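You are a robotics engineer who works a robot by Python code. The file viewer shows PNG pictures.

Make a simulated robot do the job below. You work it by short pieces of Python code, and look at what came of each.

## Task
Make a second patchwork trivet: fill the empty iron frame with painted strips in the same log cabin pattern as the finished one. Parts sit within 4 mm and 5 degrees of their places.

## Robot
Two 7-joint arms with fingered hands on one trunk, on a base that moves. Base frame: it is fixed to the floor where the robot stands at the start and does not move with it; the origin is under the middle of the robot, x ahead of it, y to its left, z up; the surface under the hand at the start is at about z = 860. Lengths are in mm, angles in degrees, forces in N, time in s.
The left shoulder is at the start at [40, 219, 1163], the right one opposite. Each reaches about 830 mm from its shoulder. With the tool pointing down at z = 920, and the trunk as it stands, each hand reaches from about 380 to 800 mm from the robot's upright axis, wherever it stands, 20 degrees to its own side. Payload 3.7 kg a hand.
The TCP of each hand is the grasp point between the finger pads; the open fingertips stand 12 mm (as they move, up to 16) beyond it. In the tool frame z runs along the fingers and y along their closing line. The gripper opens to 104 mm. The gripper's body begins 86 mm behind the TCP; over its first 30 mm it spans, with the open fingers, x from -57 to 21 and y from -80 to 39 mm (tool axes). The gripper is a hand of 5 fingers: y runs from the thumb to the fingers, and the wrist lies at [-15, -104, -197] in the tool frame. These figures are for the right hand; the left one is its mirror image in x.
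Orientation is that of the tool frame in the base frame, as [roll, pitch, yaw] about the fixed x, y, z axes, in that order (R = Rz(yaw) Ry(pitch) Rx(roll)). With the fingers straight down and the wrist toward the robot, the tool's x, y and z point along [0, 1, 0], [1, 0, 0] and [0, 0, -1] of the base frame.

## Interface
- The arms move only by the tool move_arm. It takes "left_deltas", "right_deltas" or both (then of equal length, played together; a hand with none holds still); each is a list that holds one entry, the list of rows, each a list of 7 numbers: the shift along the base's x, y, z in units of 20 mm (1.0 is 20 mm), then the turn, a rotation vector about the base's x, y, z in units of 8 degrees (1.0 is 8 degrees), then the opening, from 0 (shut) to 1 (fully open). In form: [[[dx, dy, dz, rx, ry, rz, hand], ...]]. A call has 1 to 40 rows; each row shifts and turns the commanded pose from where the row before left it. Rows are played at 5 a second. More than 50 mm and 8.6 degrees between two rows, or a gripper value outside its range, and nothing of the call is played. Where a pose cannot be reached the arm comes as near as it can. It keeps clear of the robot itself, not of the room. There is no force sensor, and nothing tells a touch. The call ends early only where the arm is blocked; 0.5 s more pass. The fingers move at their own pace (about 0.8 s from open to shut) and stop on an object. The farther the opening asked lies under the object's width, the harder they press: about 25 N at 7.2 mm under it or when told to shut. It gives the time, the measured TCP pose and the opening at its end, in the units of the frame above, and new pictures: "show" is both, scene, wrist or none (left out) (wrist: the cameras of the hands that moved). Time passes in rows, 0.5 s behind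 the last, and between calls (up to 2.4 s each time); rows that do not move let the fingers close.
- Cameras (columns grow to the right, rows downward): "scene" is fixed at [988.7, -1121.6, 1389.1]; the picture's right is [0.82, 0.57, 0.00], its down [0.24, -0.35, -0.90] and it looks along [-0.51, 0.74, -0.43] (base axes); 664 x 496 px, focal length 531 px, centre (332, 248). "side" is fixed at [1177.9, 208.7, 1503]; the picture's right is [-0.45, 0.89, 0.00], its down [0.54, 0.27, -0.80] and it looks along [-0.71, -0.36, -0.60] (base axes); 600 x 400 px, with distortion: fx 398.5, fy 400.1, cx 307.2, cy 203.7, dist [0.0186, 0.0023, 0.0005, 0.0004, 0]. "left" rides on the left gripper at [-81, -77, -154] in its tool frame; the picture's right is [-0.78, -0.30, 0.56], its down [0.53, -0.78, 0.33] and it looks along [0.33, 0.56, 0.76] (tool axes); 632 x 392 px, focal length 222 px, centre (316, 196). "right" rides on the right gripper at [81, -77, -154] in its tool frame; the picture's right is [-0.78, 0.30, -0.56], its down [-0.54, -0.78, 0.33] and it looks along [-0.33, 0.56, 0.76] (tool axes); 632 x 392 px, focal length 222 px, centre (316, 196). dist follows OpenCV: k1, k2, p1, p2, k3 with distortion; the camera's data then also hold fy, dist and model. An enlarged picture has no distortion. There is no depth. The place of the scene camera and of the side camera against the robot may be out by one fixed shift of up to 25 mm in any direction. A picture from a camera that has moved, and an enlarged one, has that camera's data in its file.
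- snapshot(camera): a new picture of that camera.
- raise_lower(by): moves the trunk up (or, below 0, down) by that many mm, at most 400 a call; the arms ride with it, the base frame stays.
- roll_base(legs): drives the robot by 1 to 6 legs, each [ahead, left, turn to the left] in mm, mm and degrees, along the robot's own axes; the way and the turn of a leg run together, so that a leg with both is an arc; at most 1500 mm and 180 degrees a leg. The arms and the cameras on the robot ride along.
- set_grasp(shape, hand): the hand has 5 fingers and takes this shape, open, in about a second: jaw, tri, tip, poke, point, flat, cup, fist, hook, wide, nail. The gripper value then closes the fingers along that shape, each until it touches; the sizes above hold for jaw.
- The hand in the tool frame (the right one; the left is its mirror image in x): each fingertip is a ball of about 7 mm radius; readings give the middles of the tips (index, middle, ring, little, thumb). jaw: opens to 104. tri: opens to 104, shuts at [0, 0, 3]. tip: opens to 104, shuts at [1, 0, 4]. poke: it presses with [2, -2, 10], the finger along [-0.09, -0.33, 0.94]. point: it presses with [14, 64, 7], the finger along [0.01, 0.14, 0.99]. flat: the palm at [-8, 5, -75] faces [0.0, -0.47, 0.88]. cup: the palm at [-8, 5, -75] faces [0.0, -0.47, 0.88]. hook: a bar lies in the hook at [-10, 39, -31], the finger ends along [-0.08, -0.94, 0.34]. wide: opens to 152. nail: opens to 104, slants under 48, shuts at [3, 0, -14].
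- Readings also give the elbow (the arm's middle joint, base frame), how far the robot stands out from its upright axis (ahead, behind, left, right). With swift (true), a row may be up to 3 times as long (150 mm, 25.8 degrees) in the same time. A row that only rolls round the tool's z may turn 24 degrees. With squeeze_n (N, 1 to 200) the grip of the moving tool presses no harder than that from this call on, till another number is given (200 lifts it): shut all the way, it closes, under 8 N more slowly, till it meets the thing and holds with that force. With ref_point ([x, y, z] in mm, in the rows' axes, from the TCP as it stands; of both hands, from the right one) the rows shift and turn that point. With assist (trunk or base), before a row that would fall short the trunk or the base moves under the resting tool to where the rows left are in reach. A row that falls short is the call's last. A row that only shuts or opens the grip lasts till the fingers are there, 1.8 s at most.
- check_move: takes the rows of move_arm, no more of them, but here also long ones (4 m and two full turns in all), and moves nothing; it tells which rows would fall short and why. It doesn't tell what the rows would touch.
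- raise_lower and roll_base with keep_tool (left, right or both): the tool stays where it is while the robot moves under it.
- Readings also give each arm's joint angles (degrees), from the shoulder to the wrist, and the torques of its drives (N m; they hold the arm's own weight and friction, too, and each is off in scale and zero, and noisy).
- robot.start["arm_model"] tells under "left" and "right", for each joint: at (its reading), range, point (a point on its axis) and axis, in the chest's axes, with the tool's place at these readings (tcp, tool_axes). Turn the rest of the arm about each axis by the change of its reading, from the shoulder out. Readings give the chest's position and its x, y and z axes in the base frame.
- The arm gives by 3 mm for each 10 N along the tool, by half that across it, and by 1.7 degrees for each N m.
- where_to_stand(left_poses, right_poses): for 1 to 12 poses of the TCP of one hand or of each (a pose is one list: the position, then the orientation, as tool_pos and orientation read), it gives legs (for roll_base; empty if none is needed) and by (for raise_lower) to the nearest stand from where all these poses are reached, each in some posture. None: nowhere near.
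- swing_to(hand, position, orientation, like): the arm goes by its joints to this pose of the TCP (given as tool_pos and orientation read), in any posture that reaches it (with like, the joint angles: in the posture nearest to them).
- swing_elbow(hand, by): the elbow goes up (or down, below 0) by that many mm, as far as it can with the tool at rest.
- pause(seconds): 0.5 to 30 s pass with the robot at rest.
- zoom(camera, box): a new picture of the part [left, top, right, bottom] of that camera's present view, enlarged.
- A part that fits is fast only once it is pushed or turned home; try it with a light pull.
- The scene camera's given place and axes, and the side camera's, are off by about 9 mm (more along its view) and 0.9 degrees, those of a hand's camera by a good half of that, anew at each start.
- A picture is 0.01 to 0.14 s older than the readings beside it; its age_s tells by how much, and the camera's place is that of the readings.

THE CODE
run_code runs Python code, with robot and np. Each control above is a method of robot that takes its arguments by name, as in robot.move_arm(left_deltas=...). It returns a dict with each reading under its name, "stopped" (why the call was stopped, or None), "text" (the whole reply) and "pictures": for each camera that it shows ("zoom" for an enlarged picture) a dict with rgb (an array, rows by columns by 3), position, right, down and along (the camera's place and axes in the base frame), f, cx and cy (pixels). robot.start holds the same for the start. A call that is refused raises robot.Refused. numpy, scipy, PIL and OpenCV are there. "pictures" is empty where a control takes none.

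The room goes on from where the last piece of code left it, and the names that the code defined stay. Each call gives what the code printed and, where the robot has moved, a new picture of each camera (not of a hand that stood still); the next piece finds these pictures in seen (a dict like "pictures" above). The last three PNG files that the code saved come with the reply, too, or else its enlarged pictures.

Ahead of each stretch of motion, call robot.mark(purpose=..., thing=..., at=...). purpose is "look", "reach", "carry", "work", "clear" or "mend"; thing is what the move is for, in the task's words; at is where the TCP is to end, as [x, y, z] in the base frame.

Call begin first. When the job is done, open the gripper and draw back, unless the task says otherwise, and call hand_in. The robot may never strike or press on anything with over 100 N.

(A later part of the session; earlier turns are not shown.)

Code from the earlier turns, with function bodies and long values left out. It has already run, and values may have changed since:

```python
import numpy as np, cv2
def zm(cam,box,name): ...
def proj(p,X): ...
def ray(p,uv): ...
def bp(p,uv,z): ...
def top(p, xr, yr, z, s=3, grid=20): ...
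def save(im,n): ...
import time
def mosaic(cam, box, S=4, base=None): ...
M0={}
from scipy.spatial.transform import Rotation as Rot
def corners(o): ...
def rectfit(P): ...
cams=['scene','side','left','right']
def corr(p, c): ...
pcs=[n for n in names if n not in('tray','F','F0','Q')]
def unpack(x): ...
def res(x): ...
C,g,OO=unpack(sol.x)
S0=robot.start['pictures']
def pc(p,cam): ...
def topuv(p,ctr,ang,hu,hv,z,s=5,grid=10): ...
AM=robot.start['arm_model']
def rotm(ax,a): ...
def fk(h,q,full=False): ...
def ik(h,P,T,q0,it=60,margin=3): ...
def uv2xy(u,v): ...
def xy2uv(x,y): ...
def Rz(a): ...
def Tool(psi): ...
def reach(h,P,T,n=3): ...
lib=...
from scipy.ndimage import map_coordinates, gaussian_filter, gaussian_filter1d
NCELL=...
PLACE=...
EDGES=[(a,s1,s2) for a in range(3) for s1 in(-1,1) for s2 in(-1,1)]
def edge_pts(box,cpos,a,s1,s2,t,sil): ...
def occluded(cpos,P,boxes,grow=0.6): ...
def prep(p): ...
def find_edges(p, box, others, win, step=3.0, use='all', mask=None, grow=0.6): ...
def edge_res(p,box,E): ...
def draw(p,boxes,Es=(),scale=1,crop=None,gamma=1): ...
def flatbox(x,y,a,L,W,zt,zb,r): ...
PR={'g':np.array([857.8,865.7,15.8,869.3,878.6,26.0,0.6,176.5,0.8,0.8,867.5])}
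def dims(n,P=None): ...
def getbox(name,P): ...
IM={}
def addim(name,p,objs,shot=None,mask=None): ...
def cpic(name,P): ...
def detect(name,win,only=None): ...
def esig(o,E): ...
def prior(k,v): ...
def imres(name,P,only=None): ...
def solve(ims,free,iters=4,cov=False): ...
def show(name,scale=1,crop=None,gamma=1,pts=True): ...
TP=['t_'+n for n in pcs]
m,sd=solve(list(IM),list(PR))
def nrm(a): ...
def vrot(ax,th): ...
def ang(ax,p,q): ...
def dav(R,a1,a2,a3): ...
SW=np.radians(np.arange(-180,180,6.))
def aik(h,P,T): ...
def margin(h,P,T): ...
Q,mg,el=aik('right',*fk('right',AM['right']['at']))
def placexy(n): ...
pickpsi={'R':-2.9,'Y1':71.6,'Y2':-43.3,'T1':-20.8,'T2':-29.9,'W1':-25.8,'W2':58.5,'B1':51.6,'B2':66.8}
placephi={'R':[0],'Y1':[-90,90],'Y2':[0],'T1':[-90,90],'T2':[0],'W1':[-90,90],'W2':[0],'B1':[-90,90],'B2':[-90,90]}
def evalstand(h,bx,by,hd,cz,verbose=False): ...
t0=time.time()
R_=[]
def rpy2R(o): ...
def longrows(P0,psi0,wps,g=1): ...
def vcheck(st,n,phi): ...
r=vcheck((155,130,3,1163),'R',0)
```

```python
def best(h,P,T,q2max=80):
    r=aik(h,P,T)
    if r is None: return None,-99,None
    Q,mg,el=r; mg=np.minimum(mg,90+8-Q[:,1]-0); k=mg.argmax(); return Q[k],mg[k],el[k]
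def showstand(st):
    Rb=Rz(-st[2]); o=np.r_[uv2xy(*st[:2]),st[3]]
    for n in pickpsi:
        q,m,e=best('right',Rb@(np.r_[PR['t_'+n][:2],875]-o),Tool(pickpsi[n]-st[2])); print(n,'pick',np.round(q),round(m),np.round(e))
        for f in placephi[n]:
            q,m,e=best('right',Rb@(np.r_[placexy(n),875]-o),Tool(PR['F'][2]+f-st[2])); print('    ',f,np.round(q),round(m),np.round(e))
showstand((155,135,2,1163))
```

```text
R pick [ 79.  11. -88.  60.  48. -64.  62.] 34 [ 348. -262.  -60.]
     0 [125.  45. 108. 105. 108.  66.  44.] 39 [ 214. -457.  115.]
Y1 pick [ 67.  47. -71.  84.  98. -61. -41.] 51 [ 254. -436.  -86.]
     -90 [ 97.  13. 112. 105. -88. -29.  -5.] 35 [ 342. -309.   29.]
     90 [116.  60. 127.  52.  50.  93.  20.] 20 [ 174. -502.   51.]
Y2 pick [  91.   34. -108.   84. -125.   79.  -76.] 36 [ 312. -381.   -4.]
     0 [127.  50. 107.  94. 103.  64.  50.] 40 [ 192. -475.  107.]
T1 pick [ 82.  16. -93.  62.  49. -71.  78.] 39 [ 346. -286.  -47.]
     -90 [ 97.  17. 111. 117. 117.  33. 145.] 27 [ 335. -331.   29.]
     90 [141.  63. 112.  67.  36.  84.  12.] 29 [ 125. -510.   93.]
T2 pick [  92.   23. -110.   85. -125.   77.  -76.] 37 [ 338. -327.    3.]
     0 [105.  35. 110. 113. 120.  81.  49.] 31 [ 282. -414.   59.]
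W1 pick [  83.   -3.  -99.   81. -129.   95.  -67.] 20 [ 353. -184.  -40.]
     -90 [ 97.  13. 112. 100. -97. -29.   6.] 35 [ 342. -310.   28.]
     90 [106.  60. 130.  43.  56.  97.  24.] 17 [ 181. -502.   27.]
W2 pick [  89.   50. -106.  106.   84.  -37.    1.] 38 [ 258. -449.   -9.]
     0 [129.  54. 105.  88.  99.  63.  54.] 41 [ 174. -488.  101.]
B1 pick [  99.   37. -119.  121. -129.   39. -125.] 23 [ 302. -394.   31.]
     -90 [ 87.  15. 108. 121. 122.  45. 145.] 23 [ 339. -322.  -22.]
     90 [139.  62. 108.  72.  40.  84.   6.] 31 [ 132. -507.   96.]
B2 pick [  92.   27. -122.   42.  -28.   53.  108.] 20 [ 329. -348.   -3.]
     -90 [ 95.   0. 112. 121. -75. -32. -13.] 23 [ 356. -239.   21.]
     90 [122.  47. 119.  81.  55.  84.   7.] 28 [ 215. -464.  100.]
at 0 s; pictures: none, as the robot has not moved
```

```python
def natural(h,P,T):
    r=aik(h,P,T)
    if r is None: return None
    Q,mg,el=r
    ok=(mg>0)&(Q[:,2]<60)&(Q[:,0]<150)&(Q[:,1]<110)
    if not ok.any(): return None
    return Q[ok],mg[ok],el[ok]
def pathm(st,A,a,B,c,N=10):
    Rb=Rz(-st[2]); o=np.r_[uv2xy(*st[:2]),st[3]]; prev=None; hist=[]
    for t in np.linspace(0,1,N):
        z=875 if t in(0,1) else 945
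        r=natural('right',Rb@(np.r_[A+(B-A)*t,z]-o),Tool(a+(c-a)*t-st[2]))
        if r is None: return -99,None
        Q,mg,el=r
        if prev is None: val=mg; bk=None
        else:
            d=np.abs(Q[:,None]-prev[0][None]).max(2); sc=np.where(d<45,prev[1][None]-1e-3*d,-99); bk=sc.argmax(1); val=np.minimum(mg,sc.max(1))
        prev=(Q,val); hist.append((Q,bk,el))
    k=val.argmax(); m=val[k]; qs=[]
    for Q,bk,el in hist[::-1]:
        qs.append(np.r_[Q[k],el[k]]); k=bk[k] if bk is not None else 0
    return m,np.array(qs[::-1])
def evalstand2(st,verbose=False):
    ms=[]
    for n in pickpsi:
        rs=[pathm(st,PR['t_'+n][:2],pickpsi[n],placexy(n),PR['F'][2]+f) for f in placephi[n]]
        ms.append([r[0] for r in rs])
        if verbose:
            for f,r in zip(placephi[n],rs): print(n,f,round(r[0]),*( (np.round(r[1][0]),np.round(r[1][-1])) if r[1] is not None else ()))
    return ms
t0=time.time(); R_=[]
for u0 in(160,):
  for hd in(-15,-7,2,10):
    for v0 in(100,150,200,250):
      for cz in(1163,1225):
        ms=evalstand2((u0,v0,hd,cz)); R_.append((min(max(m) for m in ms),u0,v0,hd,cz,[np.round(m).astype(int).tolist() for m in ms]))
R_.sort(reverse=True)
for r in R_[:14]: print(round(r[0]),r[1:])
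print(time.time()-t0); evalstand2(R_[0][1:5],True)
```

```text
-99 (160, 250, 10, 1225, [[-99], [-99, -99], [-99], [-99, -99], [-99], [-99, -99], [-99], [-99, -99], [-99, -99]])
-99 (160, 250, 10, 1163, [[-99], [-99, -99], [-99], [-99, -99], [-99], [-99, -99], [-99], [-99, -99], [-99, -99]])
-99 (160, 250, 2, 1225, [[-99], [24, -99], [-99], [-99, -99], [-99], [5, -99], [-99], [-99, -99], [16, 14]])
-99 (160, 250, 2, 1163, [[-99], [-99, -99], [-99], [-99, -99], [-99], [-99, -99], [-99], [-99, -99], [-99, 23]])
-99 (160, 250, -7, 1225, [[25], [27, -99], [34], [23, -99], [21], [12, -99], [-99], [-99, -99], [4, 4]])
-99 (160, 250, -7, 1163, [[-99], [25, -99], [-99], [9, -99], [-99], [0, -99], [-99], [-99, -99], [15, 15]])
-99 (160, 250, -15, 1225, [[28], [32, -99], [34], [25, -99], [27], [18, -99], [23], [0, -99], [-99, -99]])
-99 (160, 250, -15, 1163, [[28], [30, -99], [37], [13, -99], [25], [16, -99], [30], [-99, -99], [-99, -99]])
-99 (160, 200, 10, 1225, [[-99], [-99, -99], [-99], [-99, -99], [-99], [-99, -99], [-99], [-99, -99], [-99, -99]])
-99 (160, 200, 10, 1163, [[-99], [-99, -99], [-99], [-99, -99], [-99], [-99, -99], [-99], [-99, -99], [-99, -99]])
-99 (160, 200, 2, 1225, [[-99], [18, -99], [-99], [10, -99], [-99], [8, -99], [-99], [-99, -99], [13, 23]])
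-99 (160, 200, 2, 1163, [[-99], [5, -99], [-99], [-99, -99], [-99], [6, -99], [-99], [-99, -99], [2, 29]])
-99 (160, 200, -7, 1225, [[22], [22, -99], [30], [21, 11], [18], [15, -99], [-99], [-99, 12], [-99, -99]])
-99 (160, 200, -7, 1163, [[-99], [20, -99], [-99], [15, 19], [-99], [-99, -99], [-99], [-99, -99], [10, 10]])
17.908359050750732
R 0 -99
Y1 -90 -99
Y1 90 -99
Y2 0 -99
T1 -90 -99
T1 90 -99
T2 0 -99
W1 -90 -99
W1 90 -99
W2 0 -99
B1 -90 -99
B1 90 -99
B2 -90 -99
B2 90 -99
at 0 s; pictures: none, as the robot has not moved
```

```python
def natural(h,P,T):
    r=aik(h,P,T)
    if r is None: return None
    Q,mg,el=r
    mg=np.minimum(mg,np.abs(Q[:,5])*2+10)
    ok=(mg>0)&(Q[:,1]<115)
    if not ok.any(): return None
    return Q[ok],mg[ok],el[ok]
def pathm(h,st,A,a,B,c,N=12):
    Rb=Rz(-st[2]); o=np.r_[uv2xy(*st[:2]),st[3]]; prev=None; hist=[]; L=[]
    for t in [0,1]+list(np.linspace(0,1,N)[1:-1]):
        z=875 if t in(0,1) else 945
        r=natural(h,Rb@(np.r_[A+(B-A)*t,z]-o),Tool(a+(c-a)*t-st[2]))
        if r is None: return -99,None
        L.append(r)
    for Q,mg,el in [L[0]]+L[2:]+[L[1]]:
        if prev is None: val=mg; bk=None
        else:
            d=np.abs(Q[:,None]-prev[0][None]).max(2); sc=np.where(d<35,prev[1][None]-1e-2*d,-99); bk=sc.argmax(1); val=np.minimum(mg,sc.max(1))
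        prev=(Q,val); hist.append((Q,bk,el))
    k=val.argmax(); m=val[k]; qs=[]
    for Q,bk,el in hist[::-1]:
        qs.append(np.r_[Q[k],el[k]]); k=bk[k] if bk is not None else 0
    return m,np.array(qs[::-1])
opts={'R':[(-2.9,0),(-2.9,-90),(87.1,0)],'Y1':[(71.6,-90),(71.6,90),(-108.4,-90)],'Y2':[(-43.3,0)],'T1':[(-20.8,-90),(-20.8,90)],'T2':[(-29.9,0)],'W1':[(-25.8,-90),(-25.8,90)],'W2':[(58.5,0),(-121.5,0)],'B1':[(51.6,-90),(51.6,90),(-128.4,-90)],'B2':[(66.8,-90),(66.8,90),(-113.2,-90)]}
def evalstand2(h,st,verbose=False):
    ms=[]
    for n in pickpsi:
        rs=[pathm(h,st,PR['t_'+n][:2],a,placexy(n),PR['F'][2]+f) for a,f in opts[n]]
        ms.append([r[0] for r in rs])
        if verbose:
            for f,r in zip(opts[n],rs): print(n,f,round(r[0]),*( (np.round(r[1][0]),np.round(r[1][-1])) if r[1] is not None else ()))
    return ms
t0=time.time()
for h,hds,vs in(('right',(-15,-7,2),(100,150,200,250,300)),('left',(-60,-48,-38,-28),(-280,-220,-160,-100))):
  R_=[]
  for hd in hds:
    for v0 in vs:
      for cz in(1163,1225):
        ms=evalstand2(h,(160,v0,hd,cz)); mm=sorted(max(m) for m in ms); R_.append((mm[0]+0.1*mm[1],160,v0,hd,cz,[np.round(m).astype(int).tolist() for m in ms]))
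  R_.sort(reverse=True)
  for r in R_[:8]: print(h,round(r[0]),r[1:])
  print(time.time()-t0); evalstand2(h,R_[0][1:5],True)
```

```text
right 5 (160, 150, 2, 1225, [[13, 14, -99], [14, 18, 4], [21], [3, 14], [10], [9, -99], [15, -99], [-99, 5, -99], [14, 16, -99]])
right 5 (160, 100, 2, 1225, [[11, 13, -99], [11, 36, 7], [17], [5, 16], [7], [12, 8], [13, -99], [-99, 5, -99], [-99, 5, -99]])
right 4 (160, 200, 2, 1225, [[16, 15, -99], [18, -99, -99], [24], [8, 10], [13], [4, -99], [18, -99], [-99, 4, -99], [17, 22, -99]])
right 4 (160, 250, -7, 1225, [[24, 22, -99], [27, -99, 15], [33], [13, -99], [20], [5, -99], [24, -99], [-99, -99, 5], [-99, 3, -99]])
right 3 (160, 100, 2, 1163, [[8, 0, -99], [9, 32, -99], [15], [-99, 9], [5], [0, 5], [10, -99], [-99, 2, -99], [9, 16, -99]])
right 2 (160, 150, 2, 1163, [[11, 8, -99], [11, 26, -99], [17], [-99, 7], [8], [2, 3], [13, -99], [-99, 2, -99], [11, 24, -99]])
right 1 (160, 200, -7, 1163, [[19, 5, -99], [20, -99, -99], [27], [15, 19], [15], [0, -99], [21, -99], [-99, 8, -99], [8, 9, -99]])
right -98 (160, 200, -15, 1163, [[18, 9, -99], [23, -99, 14], [33], [16, 10], [21], [12, -99], [27, 4], [-99, 14, 1], [-99, -99, -99]])
22.93155860900879
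R (-2.9, 0) 13 [  73.   13.  -90.   59.   43.  -59.   65.  339. -269.  -92.] [ -52.   36.   65.   98.   72.  -57.  -19. -150. -420. -157.]
R (-2.9, -90) 14 [  79.   12. -101.   59. -129.   55. -110.  347. -266.  -65.] [  95.  113. -122.  107. -135.   81.  -58.  -67. -518.  -20.]
R (87.1, 0) -99
Y1 (71.6, -90) 14 [  60.   47.  -72.   82.   97.  -55.  -47.  242. -438. -109.] [  87.  104. -117.   99.   50.  -78.  124.  -23. -530.   -7.]
Y1 (71.6, 90) 18 [  77.   48.  -99.   82.  -67.   43.  129.  259. -441.  -54.] [  29.   89.  -78.   40.  -20.   85.   45.   54. -535.  -19.]
Y1 (-108.4, -90) 4 [  93.    9. -131.   64.  100.  -91.  161.  355. -256.    4.] [ 121.  113. -137.   99.   40.  -88.  113.  -48. -516.  -70.]
Y2 (-43.3, 0) 21 [  80.   36. -103.   82.   46.  -77.  105.  303. -388.  -52.] [ -45.   39.   67.   87.   72.  -63.  -28. -121. -432. -174.]
T1 (-20.8, -90) 3 [  82.   16. -107.   62. -128.   61.  -93.  346. -286.  -50.] [ -46.   40.   51.  111. -160.   98.  -90. -119. -434. -173.]
T1 (-20.8, 90) 14 [  76.   17.  -95.   62.   44.  -66.   82.  339. -292.  -78.] [ -48.   61.   54.   57.  105. -100. -120.  -59. -503. -103.]
T2 (-29.9, 0) 10 [  82.   25. -107.   84.   46.  -75.  105.  330. -337.  -48.] [ -54.   35.   62.  106.   67.  -56.  -10. -159. -414. -155.]
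W1 (-25.8, -90) 9 [  76.   -1. -102.   81. -136.   92.  -64.  346. -191.  -80.] [  69.   99. -102.   94. -125.   74.  -56.    9. -535.    6.]
W1 (-25.8, 90) -99 [  76.   -1. -102.   81. -136.   92.  -64.  346. -191.  -80.] [  69.   61.  131.   27.   89.  105.   25.  167. -503.  -63.]
W2 (58.5, 0) 15 [  41.   46.  -54.  104.   66.  -59.  -12.  202. -435. -167.] [ -48.   42.   67.   80.   78.  -60.  -32. -120. -446. -155.]
W2 (-121.5, 0) -99 [  93.    7. -127.   71.  -72.   94.    1.  356. -242.    3.] [ -49.  114.  -67.   80.   95.   54.   50.  130. -515.   69.]
B1 (51.6, -90) -99
B1 (51.6, 90) 5 [  46.   41.  -70.  119.   43.  -61.   24.  226. -413. -170.] [ -58.   58.   58.   62.  110.  -97. -120.  -86. -497.  -90.]
B1 (-128.4, -90) -99 [  92.   -1. -123.   75.  -65.   93.   19.  356. -198.   -3.] [  79.   19.  117.  115.  132.   42.  144.  326. -337.  -68.]
B2 (66.8, -90) 14 [  64.   26.  -55.   40.   92.  -67.  -66.  306. -345. -119.] [  14.  106.  -62.  115.   56.  -70.  148.   31. -529.   69.]
B2 (66.8, 90) 16 [  81.   29. -109.   40.  -39.   53.  106.  322. -354.  -53.] [  62.  103. -105.   73.  -29.   68.   55.  -11. -532.   21.]
B2 (-113.2, -90) -99
left 17 (160, -220, -38, 1225, [[18, 24, -99], [19, 2, 22], [23], [23, -99], [16], [21, -99], [16, 16], [-99, 3, 16], [17, 16, -99]])
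left 15 (160, -220, -38, 1163, [[16, 24, -99], [14, 4, 29], [23], [23, -99], [13], [19, -99], [5, 14], [-99, -1, 14], [21, 14, -99]])
left 11 (160, -160, -48, 1225, [[13, 19, 17], [15, -99, 36], [23], [19, -99], [11], [12, -99], [-99, 11], [-99, -99, 10], [18, 16, -99]])
left 9 (160, -160, -38, 1163, [[19, 25, 12], [16, -99, 37], [13], [25, -99], [17], [15, -99], [8, 8], [-99, -99, 15], [23, 7, -99]])
left 8 (160, -160, -48, 1163, [[11, 17, 11], [10, 3, 32], [21], [17, -99], [9], [9, -99], [-1, 9], [-99, -99, 7], [16, 12, -99]])
left 8 (160, -160, -38, 1225, [[19, 27, -99], [19, -99, 35], [12], [27, -99], [19], [17, -99], [7, 7], [-99, -99, 17], [23, 6, -99]])
left 8 (160, -220, -48, 1225, [[10, 19, -99], [12, 12, 29], [19], [17, -99], [8], [15, -99], [9, 9], [-99, -99, 7], [15, 14, -99]])
left 7 (160, -100, -48, 1225, [[17, 20, 15], [13, -99, 38], [13], [21, -99], [14], [8, -99], [7, 7], [-99, -99, 11], [22, 6, -99]])
50.89410424232483
R (-2.9, 0) 18 [  23.   62.   -3.   48.   56.  -51.    0.  118.  498. -132.] [  70.    7.  -97.   97.   34.  -95.  108.  336.  239. -112.]
R (-2.9, -90) 24 [  24.   57.    8.   48.   47.  -55.   -4.  126.  487. -149.] [  55.   22.  -71.   93.   65.  -59.  -12.  289.  322. -168.]
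R (87.1, 0) -99
Y1 (71.6, -90) 19 [  89.   64. -118.   83.   65.  -86.  136.  193.  497.  -13.] [ 73.  23. -93.  84.  85. -43. -16. 325. 324. -91.]
Y1 (71.6, 90) 2 [  89.   64. -118.   83. -115.   86.  -44.  193.  497.  -13.] [  73.  -21.  -94.   31. -113.  112.  -22.  315.   87.  -87.]
Y1 (-108.4, -90) 22 [  38.   60.  -23.   45.   97.  -92. -100.  155.  490. -121.] [  53.   19.  -63.   84.   67.  -63.  -23.  288.  305. -180.]
Y2 (-43.3, 0) 23 [ 61.  72. -80.  68.  99. -34. -17. 141. 516. -54.] [  73.    0. -100.   86.   38.  -90.  108.  342.  201.  -94.]
T1 (-20.8, -90) 23 [  34.   44.   26.   46.   35.  -65.  -31.  178.  448. -173.] [  55.   21.  -75.   99.   60.  -59.   -3.  290.  315. -170.]
T1 (-20.8, 90) -99 [  36.   66.  -33.   46.   82.  -45.  -16.  135.  505. -103.] [  74.  -19.  -99.   51. -102.  115.   -2.  321.  100.  -87.]
T2 (-29.9, 0) 16 [  8.  79. -22.  73.  89. -36.  -8.  66. 530. -66.] [  79.   12. -108.  105.   40.  -90.  118.  347.  266.  -65.]
W1 (-25.8, -90) 21 [  92.  109. -122.   72.  132.  -32.  -51.  -48.  525.  -15.] [  54.   17.  -61.   78.   69.  -63.  -28.  294.  296. -174.]
W1 (-25.8, 90) -99
W2 (58.5, 0) 16 [  90.   82. -119.  105. -129.   84.  -49.  101.  531.  -11.] [  77.   -5. -103.   80. -137.   87.  -71.  343.  171.  -78.]
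W2 (-121.5, 0) 16 [  31.   76.  -44.   58.  121.  -87. -113.   97.  525.  -69.] [  54.   -5.  -77.   80.   15.  -98.   88.  297.  171. -180.]
B1 (51.6, -90) -99
B1 (51.6, 90) 3 [  72.  103. -108.  119. -141.   75.  -55.  -11.  533.    8.] [  77.  -19. -105.   57.  -93.  112.    4.  324.   99.  -74.]
B1 (-128.4, -90) 16 [  66.   93. -100.   69.  137.  -81. -130.   42.  538.   -6.] [  55.   21.  -77.  103.   56.  -59.    2.  289.  317. -172.]
B2 (66.8, -90) 17 [  56.   40.  -39.   41.   17.  -91.   95.  255.  416. -127.] [  78.   35. -103.  102.   80.  -36.   -7.  303.  386.  -63.]
B2 (66.8, 90) 16 [  79.   46. -106.   41. -114.   78.  -70.  269.  434.  -51.] [  88.   -7. -119.   69.  -81.   99.   -0.  352.  166.  -20.]
B2 (-113.2, -90) -99
at 0 s; pictures: none, as the robot has not moved
```

```python
opts={'R':[(-2.9,0),(-2.9,-90)],'Y1':[(-108.4,-90)],'Y2':[(-43.3,0)],'T1':[(-20.8,-90)],'T2':[(-29.9,0)],'W1':[(-25.8,-90)],'W2':[(58.5,0),(-121.5,0)],'B1':[(-128.4,-90)],'B2':[(66.8,-90),(66.8,90)]}
R_=[]
for hd in(-44,-39,-34,-29):
    for v0 in(-250,-220,-190,-160):
      for cz in(1163,1200,1230):
        ms=evalstand2('left',(160,v0,hd,cz)); mm=sorted(max(m) for m in ms); R_.append((mm[0]+0.1*mm[1],160,v0,hd,cz,[np.round(m).astype(int).tolist() for m in ms]))
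R_.sort(reverse=True)
for r in R_[:10]: print(round(r[0]),r[1:])
def vcheck(st,n,pa,phi):
    b=np.r_[uv2xy(*st[:2]),st[3]-1163]; Rb=Rz(-st[2]); L=lambda xy,z:Rb@(np.r_[xy,z]-b)
    a=pa-st[2]; c=PR['F'][2]+phi-st[2]; A=PR['t_'+n][:2]; B=placexy(n)
    wps=[(L(A,940),a),(L(A,870),a),(L(A,940),a),(L(B,940),c),(L(B,868),c),(L(B,940),c),(L(A,940),a),(L(A,870),a)]
    rows=longrows(robot.start['left_tool_pos'],0,wps)
    try: r=robot.check_move(left_deltas=[rows])
    except robot.Refused as e:
        rows=longrows(robot.start['left_tool_pos'],0,wps[:6]); r=robot.check_move(left_deltas=[rows])
    return len(rows),r['text'].split('\n')[0]
for st in[(160,-205,-38,1200)]:
  for n in opts:
    for pa,phi in opts[n]: print(n,pa,phi,vcheck(st,n,pa,phi))
```

```text
17 (160, -220, -39, 1230, [[17, 24], [22], [24], [23], [15], [20], [16, 16], [16], [18, 16]])
17 (160, -220, -34, 1163, [[19, 27], [24], [19], [26], [17], [21], [13, 15], [17], [18, 11]])
16 (160, -190, -39, 1200, [[18, 24], [34], [20], [24], [15], [17], [12, 15], [15], [22, 13]])
16 (160, -190, -39, 1230, [[19, 26], [30], [19], [25], [17], [19], [14, 14], [16], [22, 12]])
15 (160, -190, -39, 1163, [[17, 23], [34], [20], [23], [14], [16], [8, 14], [14], [21, 12]])
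15 (160, -220, -39, 1200, [[16, 24], [26], [24], [23], [14], [19], [10, 14], [14], [21, 16]])
15 (160, -250, -34, 1163, [[16, 17], [14], [24], [15], [15], [23], [13, 16], [17], [13, 13]])
14 (160, -160, -44, 1230, [[17, 22], [40], [20], [22], [14], [14], [12, 14], [13], [21, 13]])
14 (160, -220, -34, 1200, [[20, 24], [20], [20], [22], [18], [22], [15, 15], [18], [13, 12]])
14 (160, -190, -44, 1230, [[15, 22], [34], [24], [21], [13], [16], [4, 13], [13], [20, 17]])
R -2.9 0 (8, 'every row is in reach')
R -2.9 -90 (10, 'every row is in reach')
Y1 -108.4 -90 (9, 'every row is in reach')
Y2 -43.3 0 (8, 'every row is in reach')
T1 -20.8 -90 (10, 'every row is in reach')
T2 -29.9 0 (8, 'every row is in reach')
W1 -25.8 -90 (10, 'every row is in reach')
W2 58.5 0 (11, 'every row is in reach')
W2 -121.5 0 (11, 'every row is in reach')
B1 -128.4 -90 (9, 'every row is in reach')
B2 66.8 -90 (13, 'every row is in reach')
B2 66.8 90 (9, 'every row is in reach')
at 0 s; pictures: scene, side
```

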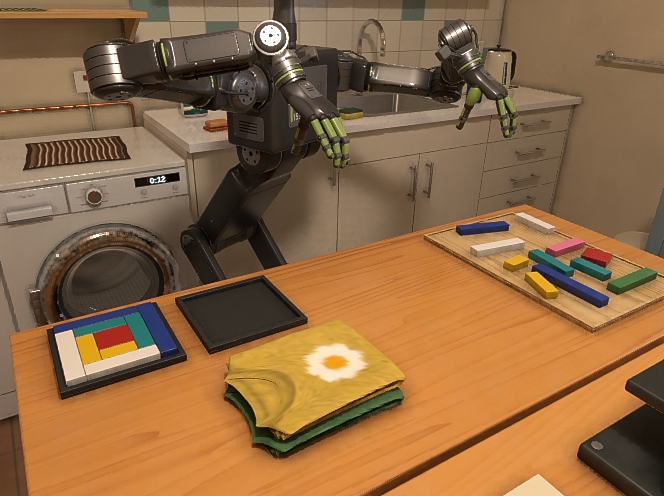

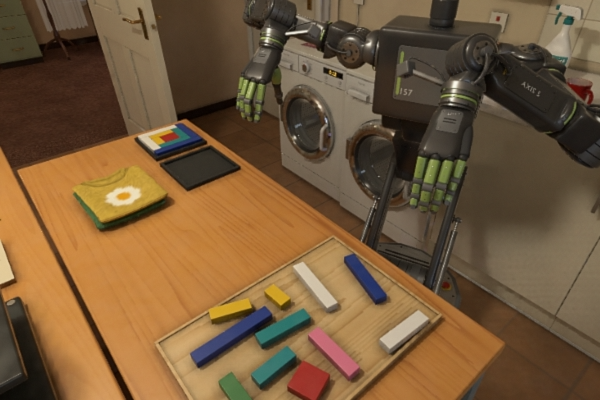

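```python
import io,contextlib
for st in[(160,-210,-36,1163),(145,-210,-36,1163),(160,-230,-36,1163),(160,-190,-36,1163),(145,-225,-34,1163)]:
  bad=[]
  for n in opts:
    for pa,phi in opts[n]:
        t=vcheck(st,n,pa,phi)[1]
        if 'every row' not in t: bad.append((n,pa,phi,t[22:130]))
  print(st,uv2xy(*st[:2]),bad)
```

```text
(160, -210, -36, 1163) [  66.57 -255.48] []
(145, -210, -36, 1163) [  52.73 -249.69] []
(160, -230, -36, 1163) [  58.85 -273.93] []
(160, -190, -36, 1163) [  74.28 -237.03] []
(145, -225, -34, 1163) [  46.94 -263.53] []
at 0 s; pictures: scene, side
```

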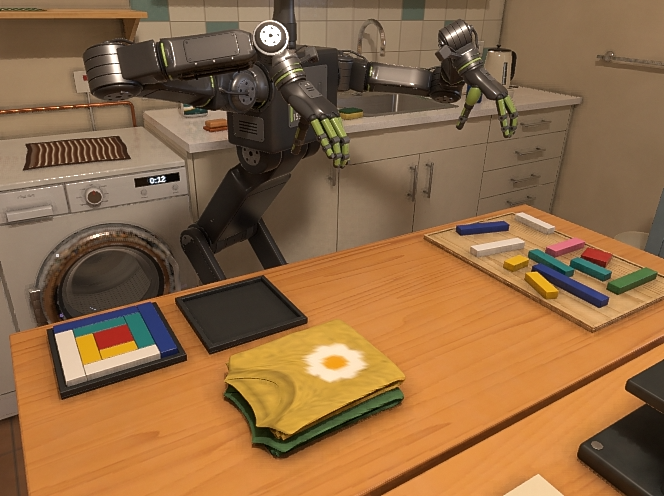

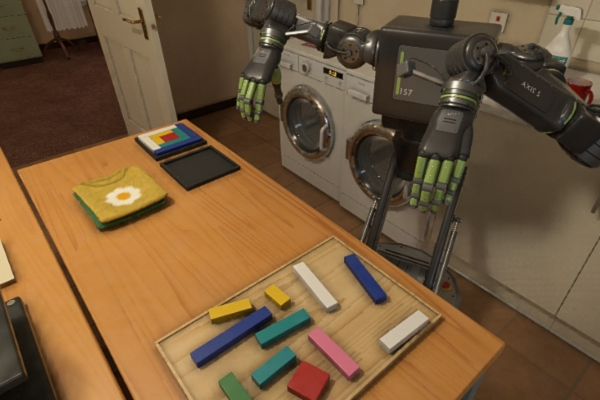

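```python
goal=uv2xy(152,-212); hd=-36
lp=np.r_[goal,0]+Rz(hd)@np.array(robot.start['left_tool_pos'])
robot.mark(purpose='reach',thing='red centre square on the tray',at=lp.round().tolist())
r=robot.roll_base(legs=[[float(goal[0]),float(goal[1]),0],[0,0,hd]])
print(r['text']); ST=r
```

```text
clock: 3.8
left_tool_pos: [558.8, -481.1, 1088.8]
left_orientation: [-179.9, -0.1, 54.0]
left_finger_gap: 103.3
left_shape: jaw
left_fingertips: [[-6.5, 57.6, 3.2], [10.7, 59.0, 3.9], [27.1, 60.1, -0.9], [43.4, 55.9, -18.4], [-0.2, -58.9, 2.2]]
left_joint angles: [83.6, 29.1, -57.7, 100.1, 54.1, -102.2, 56.2]
left_joint torques: [16.59, -0.27, 5.66, 0.8, -0.5, 0.51, -0.15]
left_elbow: [531.1, -154.1, 1143.5]
right_tool_pos: [172.3, -732.5, 1089.4]
right_orientation: [-179.9, -0.2, 53.8]
right_finger_gap: 103.7
right_shape: jaw
right_fingertips: [[6.8, 57.5, 3.0], [-11.5, 59.0, 4.3], [-28.0, 59.1, 0.3], [-43.2, 57.7, -18.9], [0.5, -58.2, 1.5]]
right_joint angles: [1.1, 101.3, 22.2, 132.2, -92.7, 73.3, -131.7]
right_joint torques: [5.7, 10.07, 7.23, -1.91, -0.39, -0.74, -0.12]
right_elbow: [-208.6, -713.9, 1229.4]
trunk travel left (down, up): [-400.0, 71.0]
robot x, y, heading: [56.3, -254.5, -36.4]
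stands out: [615.0, 344.0, 433.0, 603.0]
chest position: [58.7, -256.3, 1164.7]
chest axes: [[0.8075, -0.5899, -0.0009], [0.5899, 0.8075, 0.0004], [0.0004, -0.0008, 1.0]]
at 4 s; pictures: scene, right, left, side
```

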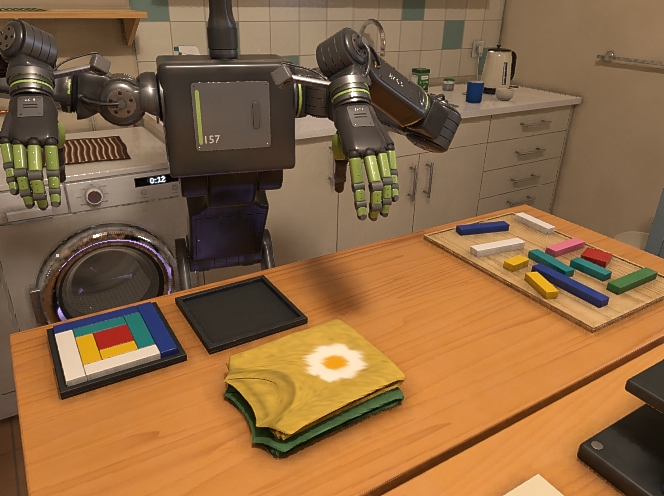

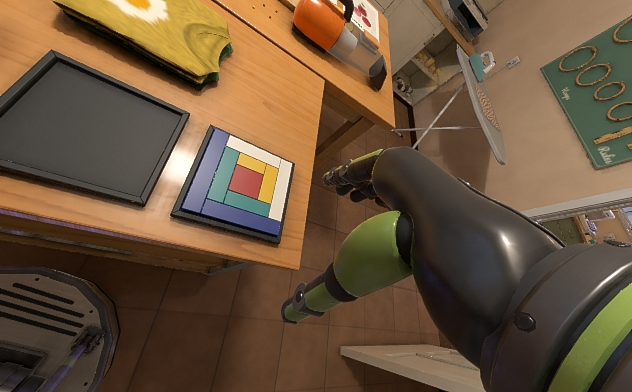

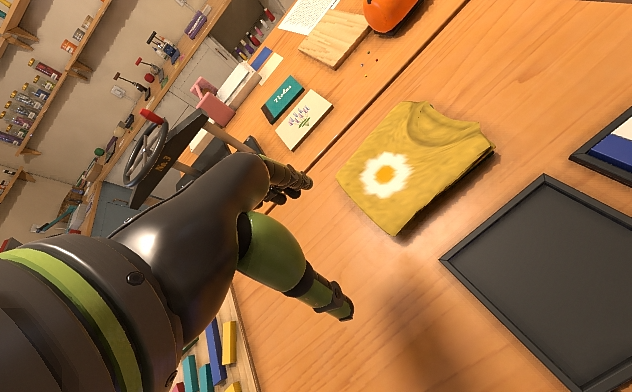

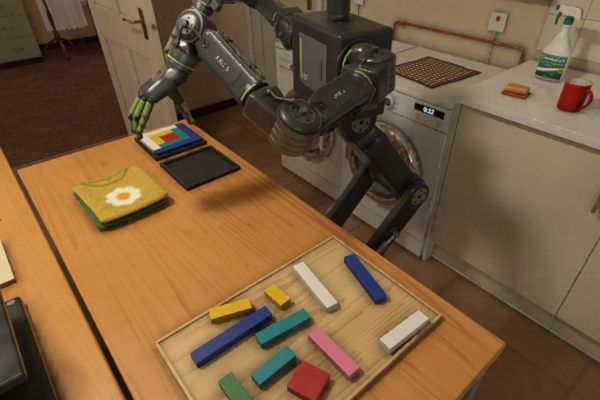

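```python
r1=mosaic('right',[0,40,300,250],4); l1=mosaic('left',[432,100,632,392],4); l1t=mosaic('left',[160,310,260,392],4)
addim('r1',r1,['F','F0','Q'],'R1'); addim('l1',l1,['F','F0','Q'],'L1')
save(show('r1',1,gamma=0.7,pts=False),'a'); save(show('l1',1,gamma=0.7,pts=False),'b')
```

```text
at 4 s; pictures: a.png, b.png
```

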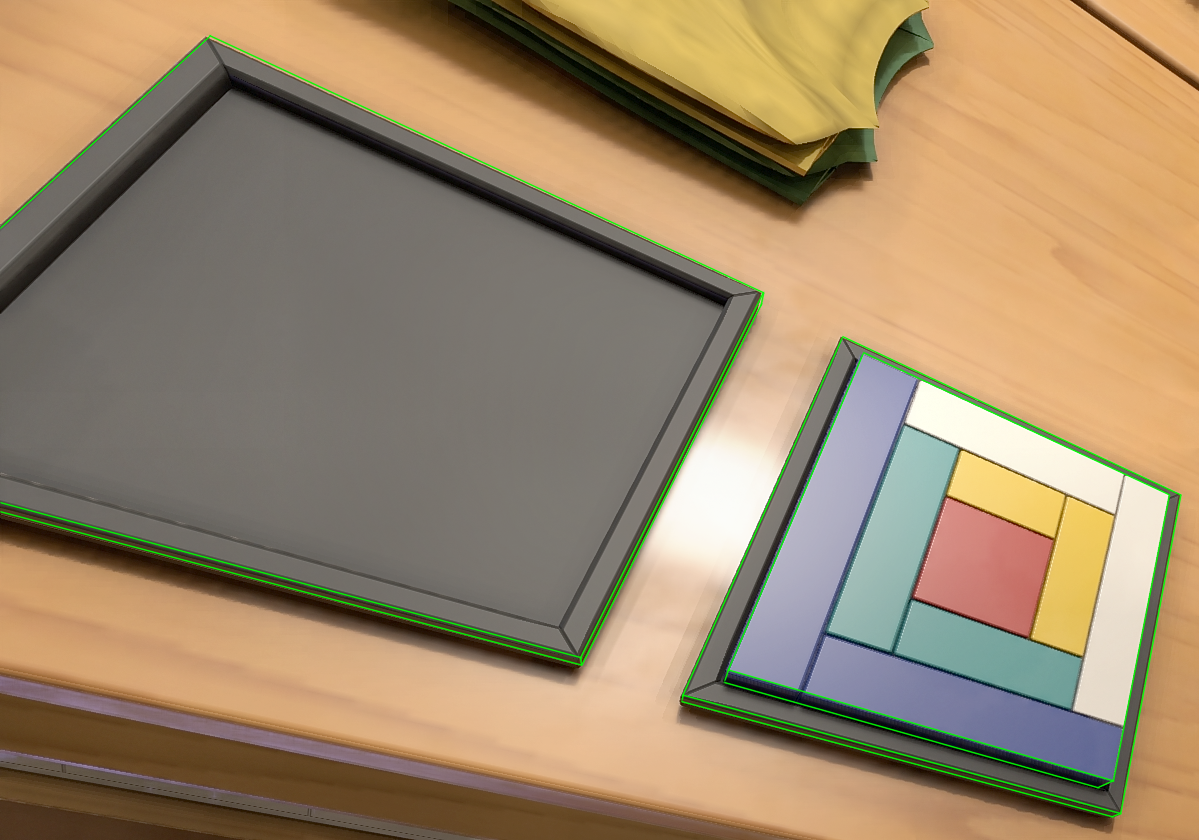

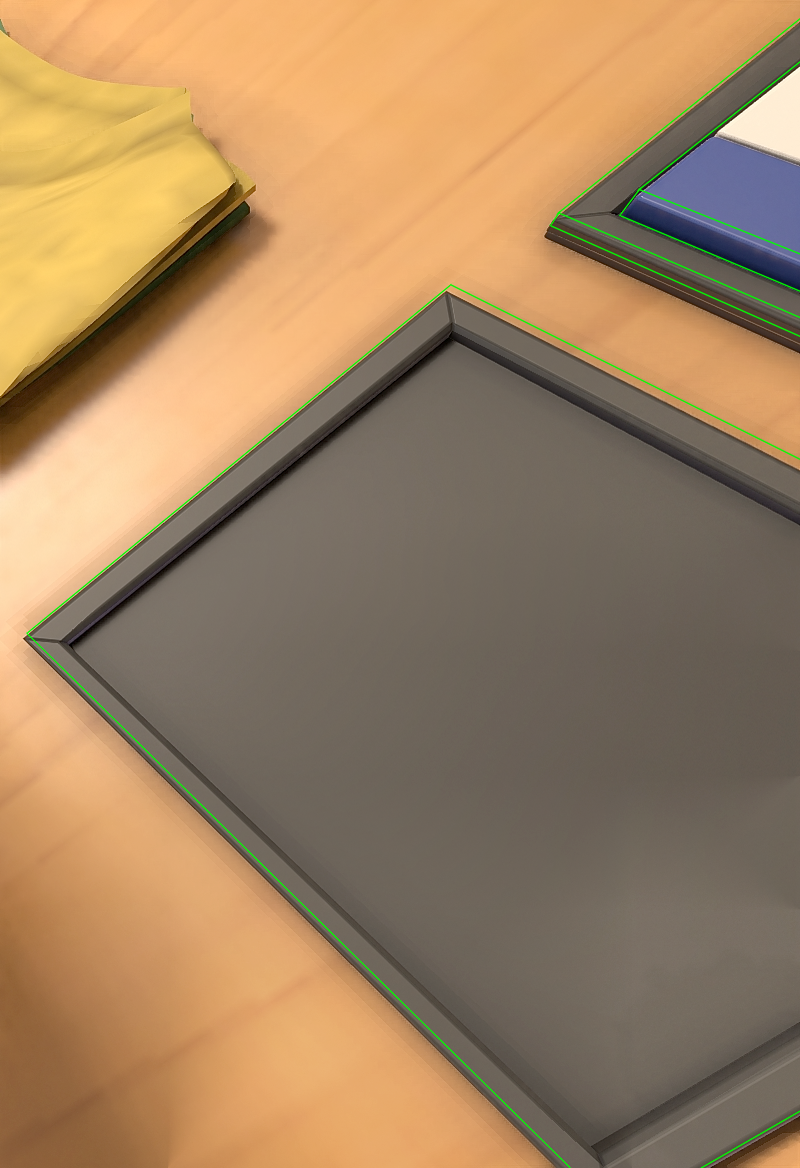

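```python
def tool(r,h='left'): return np.array(r[h+'_tool_pos'],float),rpy2R(r[h+'_orientation'])
for h,prs in(('left',[(robot.start,M0['lB']),(ST,l1)]),('right',[(robot.start,M0['rB']),(ST,r1)])):
    for r,p in prs:
        P,T=tool(r,h); print(h,T.T@(p['position']-P),np.round(np.degrees(Rot.from_matrix(T.T@np.stack([p['right'],p['down'],p['along']],1)).as_rotvec()),2))
def prior(k,v):
    if k in('cam_scene','cam_side'): return v/np.array([15,15,15,.8,.8,.8])
    if k[:4]=='cam_': return v/np.array([3.5,3.5,3.5,.4,.4,.4])
    if k[:5]=='shot_': return v/np.array([.5,.5,.5,.1,.1,.1])
    if k=='g': return (v-np.array([857,865,16,870,880,26,0.6,176,.8,.8,868]))/np.array([5,8,2,8,8,2,.5,5,.3,.5,8])
    return np.zeros(0)
IM['rA']['mask']=lambda uv,P: uv[:,1]>(1.0-uv[:,0]/660*1.5)*150+20
for k in('r1','l1'): detect(k,3.0)
m,sd=solve(list(IM),list(PR))
for win in(1.5,1.0):
    for k in IM: detect(k,win)
    m,sd=solve(list(IM),list(PR)); print(win,m)
for k in PR: print(k,PR[k],sd[k])
save(show('r1',1,gamma=0.7),'a'); save(show('l1',1,gamma=0.7),'b')
```

```text
left [ -81.17  -78.33 -154.81] [ -38.47  -38.52 -143.84]
left [ -81.5   -76.58 -155.51] [ -38.55  -38.53 -143.49]
right [  80.7  -78.4 -152.5] [-38.44  38.54 143.85]
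right [  81.14  -77.23 -154.18] [-38.81  38.56 143.6 ]
1.5 0.2971804820429254
1.0 0.28399005051288395
g [857.   865.35  16.63 869.92 879.22  26.18   0.93 177.25   0.84   1.25 868.  ] [4.99 2.33 0.09 2.33 2.32 0.08 0.06 0.56 0.11 0.32 7.97]
cam_scene [-9.8  14.87  2.91 -0.44 -0.41 -1.58] [4.1  2.44 4.51 0.01 0.13 0.06]
cam_side [-8.08 -1.33 17.36  0.36 -0.28  0.19] [3.91 2.64 4.36 0.02 0.12 0.09]
cam_left [-2.91  0.67 -3.62  0.57 -0.02 -0.31] [2.29 2.28 2.17 0.11 0.11 0.13]
cam_right [-1.01 -1.88  3.64 -0.55  0.01 -0.08] [1.92 1.92 1.98 0.11 0.09 0.13]
t_B2 [ 839.9  -125.41  -23.17] [3.39 2.94 0.15]
t_Y2 [ 798.26 -161.46  -43.32] [3.27 2.83 0.17]
t_Y1 [729.25 -98.79  71.63] [3.08 2.68 0.21]
t_T2 [786.16 -52.17 -29.84] [3.26 2.84 0.16]
t_T1 [859.87 -28.21 -20.81] [3.48 3.03 0.18]
t_R [858.1   36.03  87.07] [3.5  3.07 0.2 ]
t_W2 [670.68 -46.07  58.49] [2.93 2.58 0.16]
t_W1 [693.   147.13 -25.83] [3.11 2.81 0.17]
t_B1 [603.4   36.76  51.55] [2.79 2.49 0.16]
t_G [938.68 -29.03  67.43] [3.7  3.21 0.16]
t_P [791.24  48.85  67.33] [3.32 2.92 0.16]
F [ 391.54 -568.54  -22.44] [2.31 2.15 0.16]
F0 [ 307.02 -761.36  -23.  ] [2.36 2.35 0.15]
Q [ 307.15 -761.53  -22.97] [2.36 2.35 0.16]
shot_L0 [-0.2   0.17 -0.07  0.02 -0.03  0.03] [0.44 0.46 0.43 0.08 0.08 0.08]
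shot_R0 [ 0.17 -0.01  0.1  -0.01  0.03 -0.05] [0.45 0.46 0.41 0.08 0.08 0.07]
shot_R1 [-0.19 -0.03 -0.03 -0.03 -0.02  0.05] [0.45 0.46 0.41 0.08 0.08 0.07]
shot_L1 [ 0.14 -0.15  0.    0.01  0.03 -0.05] [0.44 0.46 0.44 0.08 0.09 0.08]
at 4 s; pictures: a.png, b.png
```

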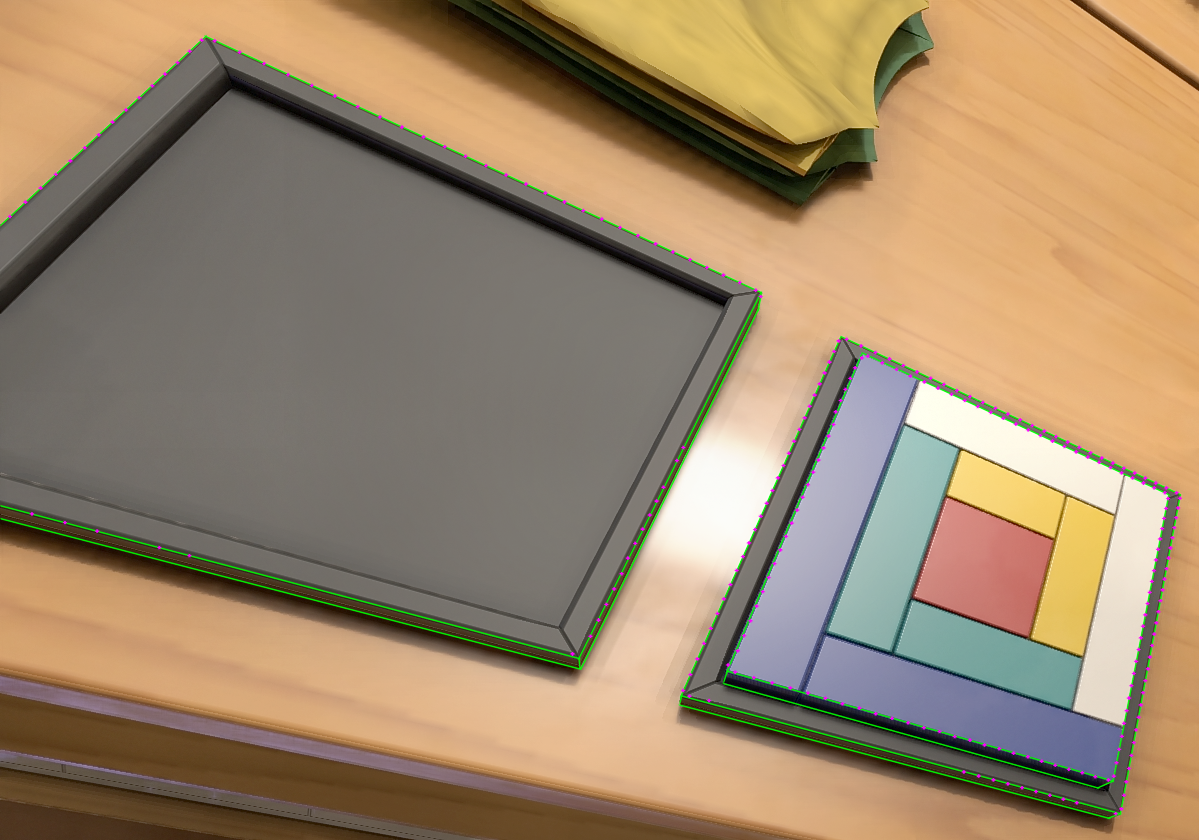

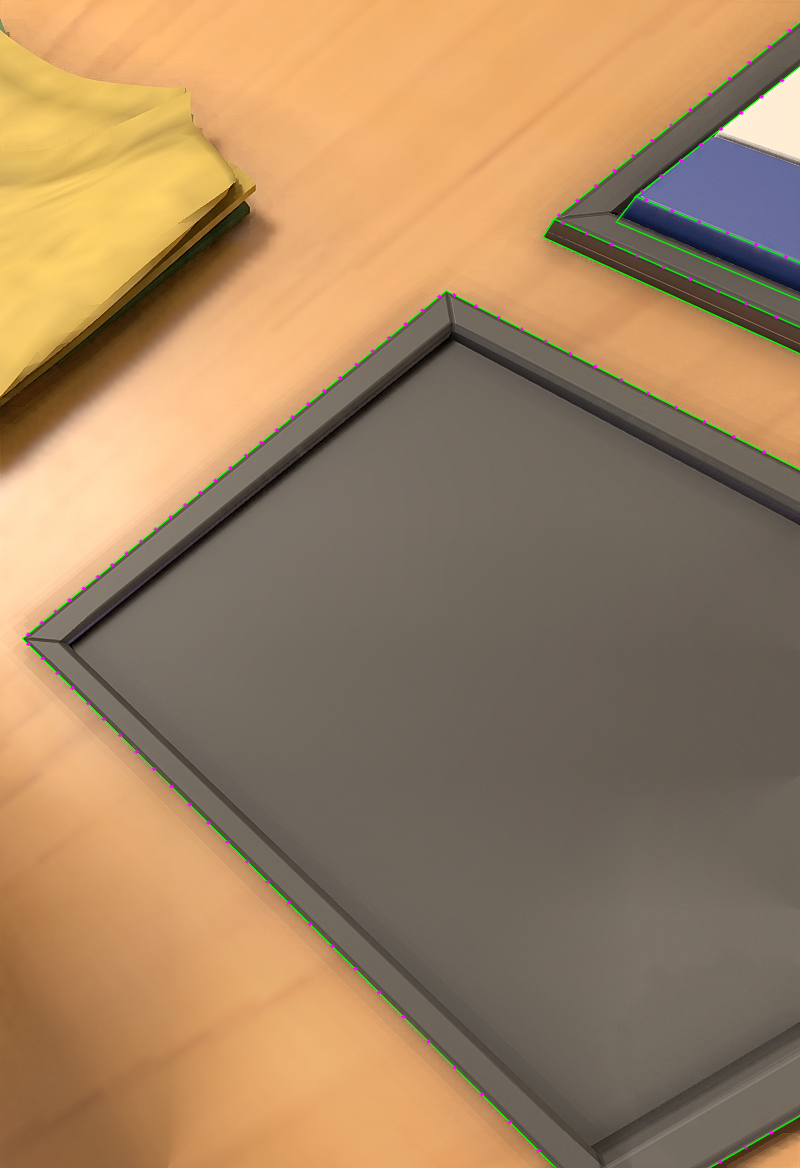

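```python
NOM={'left':np.array([[-6,59,3],[11,59,4],[28,60,0],[43,57,-19],[0,-60,2.]])}
def tips_w(r,h='left'):
    P,T=tool(r,h); return P+np.array(r[h+'_fingertips'])@T.T
def zoomat(cam,X,S=6,ref=None):
    W,H={'scene':(664,496),'side':(600,400),'left':(632,392),'right':(632,392)}[cam]
    ref=ref or (S0[cam] if cam in('scene','side') else robot.snapshot(camera=cam)['pictures'][cam])
    uv=proj(corr(ref,PR['cam_'+cam]),X).mean(0); tw,th=W/S,H/S
    x=float(np.clip(uv[0]-tw/2,0,W-tw)); y=float(np.clip(uv[1]-th/2,0,H-th))
    p=robot.zoom(camera=cam,box=[x,y,x+tw,y+th])['pictures']['zoom']; p['cam']=cam; return p
def circ(im,p,X,rad=7,scale=1,o=(0,0),col=(0,255,255)):
    for x in np.atleast_2d(X):
        d=nrm(x-p['position']); a=nrm(np.cross(d,[0.3,0.2,1])); b=np.cross(d,a); th=np.linspace(0,6.283,40)
        uv=proj(p,x+rad*(np.cos(th)[:,None]*a+np.sin(th)[:,None]*b))
        cv2.polylines(im,[np.round(((uv-o)*scale-0.5)*16).astype(np.int32)],True,col,1,cv2.LINE_AA,4)
    return im
def tipview(cam,X,S=6,boxes=(),gamma=0.8,at=None):
    p=zoomat(cam,X if at is None else at,S); q=corr(p,PR['cam_'+cam]); return circ(draw(q,boxes,gamma=gamma),q,X)
def hs(ims):
    h=max(i.shape[0] for i in ims); return np.hstack([np.pad(i,((0,h-i.shape[0]),(0,0),(0,0))) for i in ims])
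def vs(ims):
    w=max(i.shape[1] for i in ims); return np.vstack([np.pad(i,((0,0),(0,w-i.shape[1]),(0,0))) for i in ims])
X=tips_w(ST)
save(vs([hs([tipview('scene',X),tipview('side',X)]),hs([tipview('left',X,6,at=X[4]),tipview('left',X,6,at=X[0])])]),'a')
```

```text
at 4 s; pictures: a.png
```

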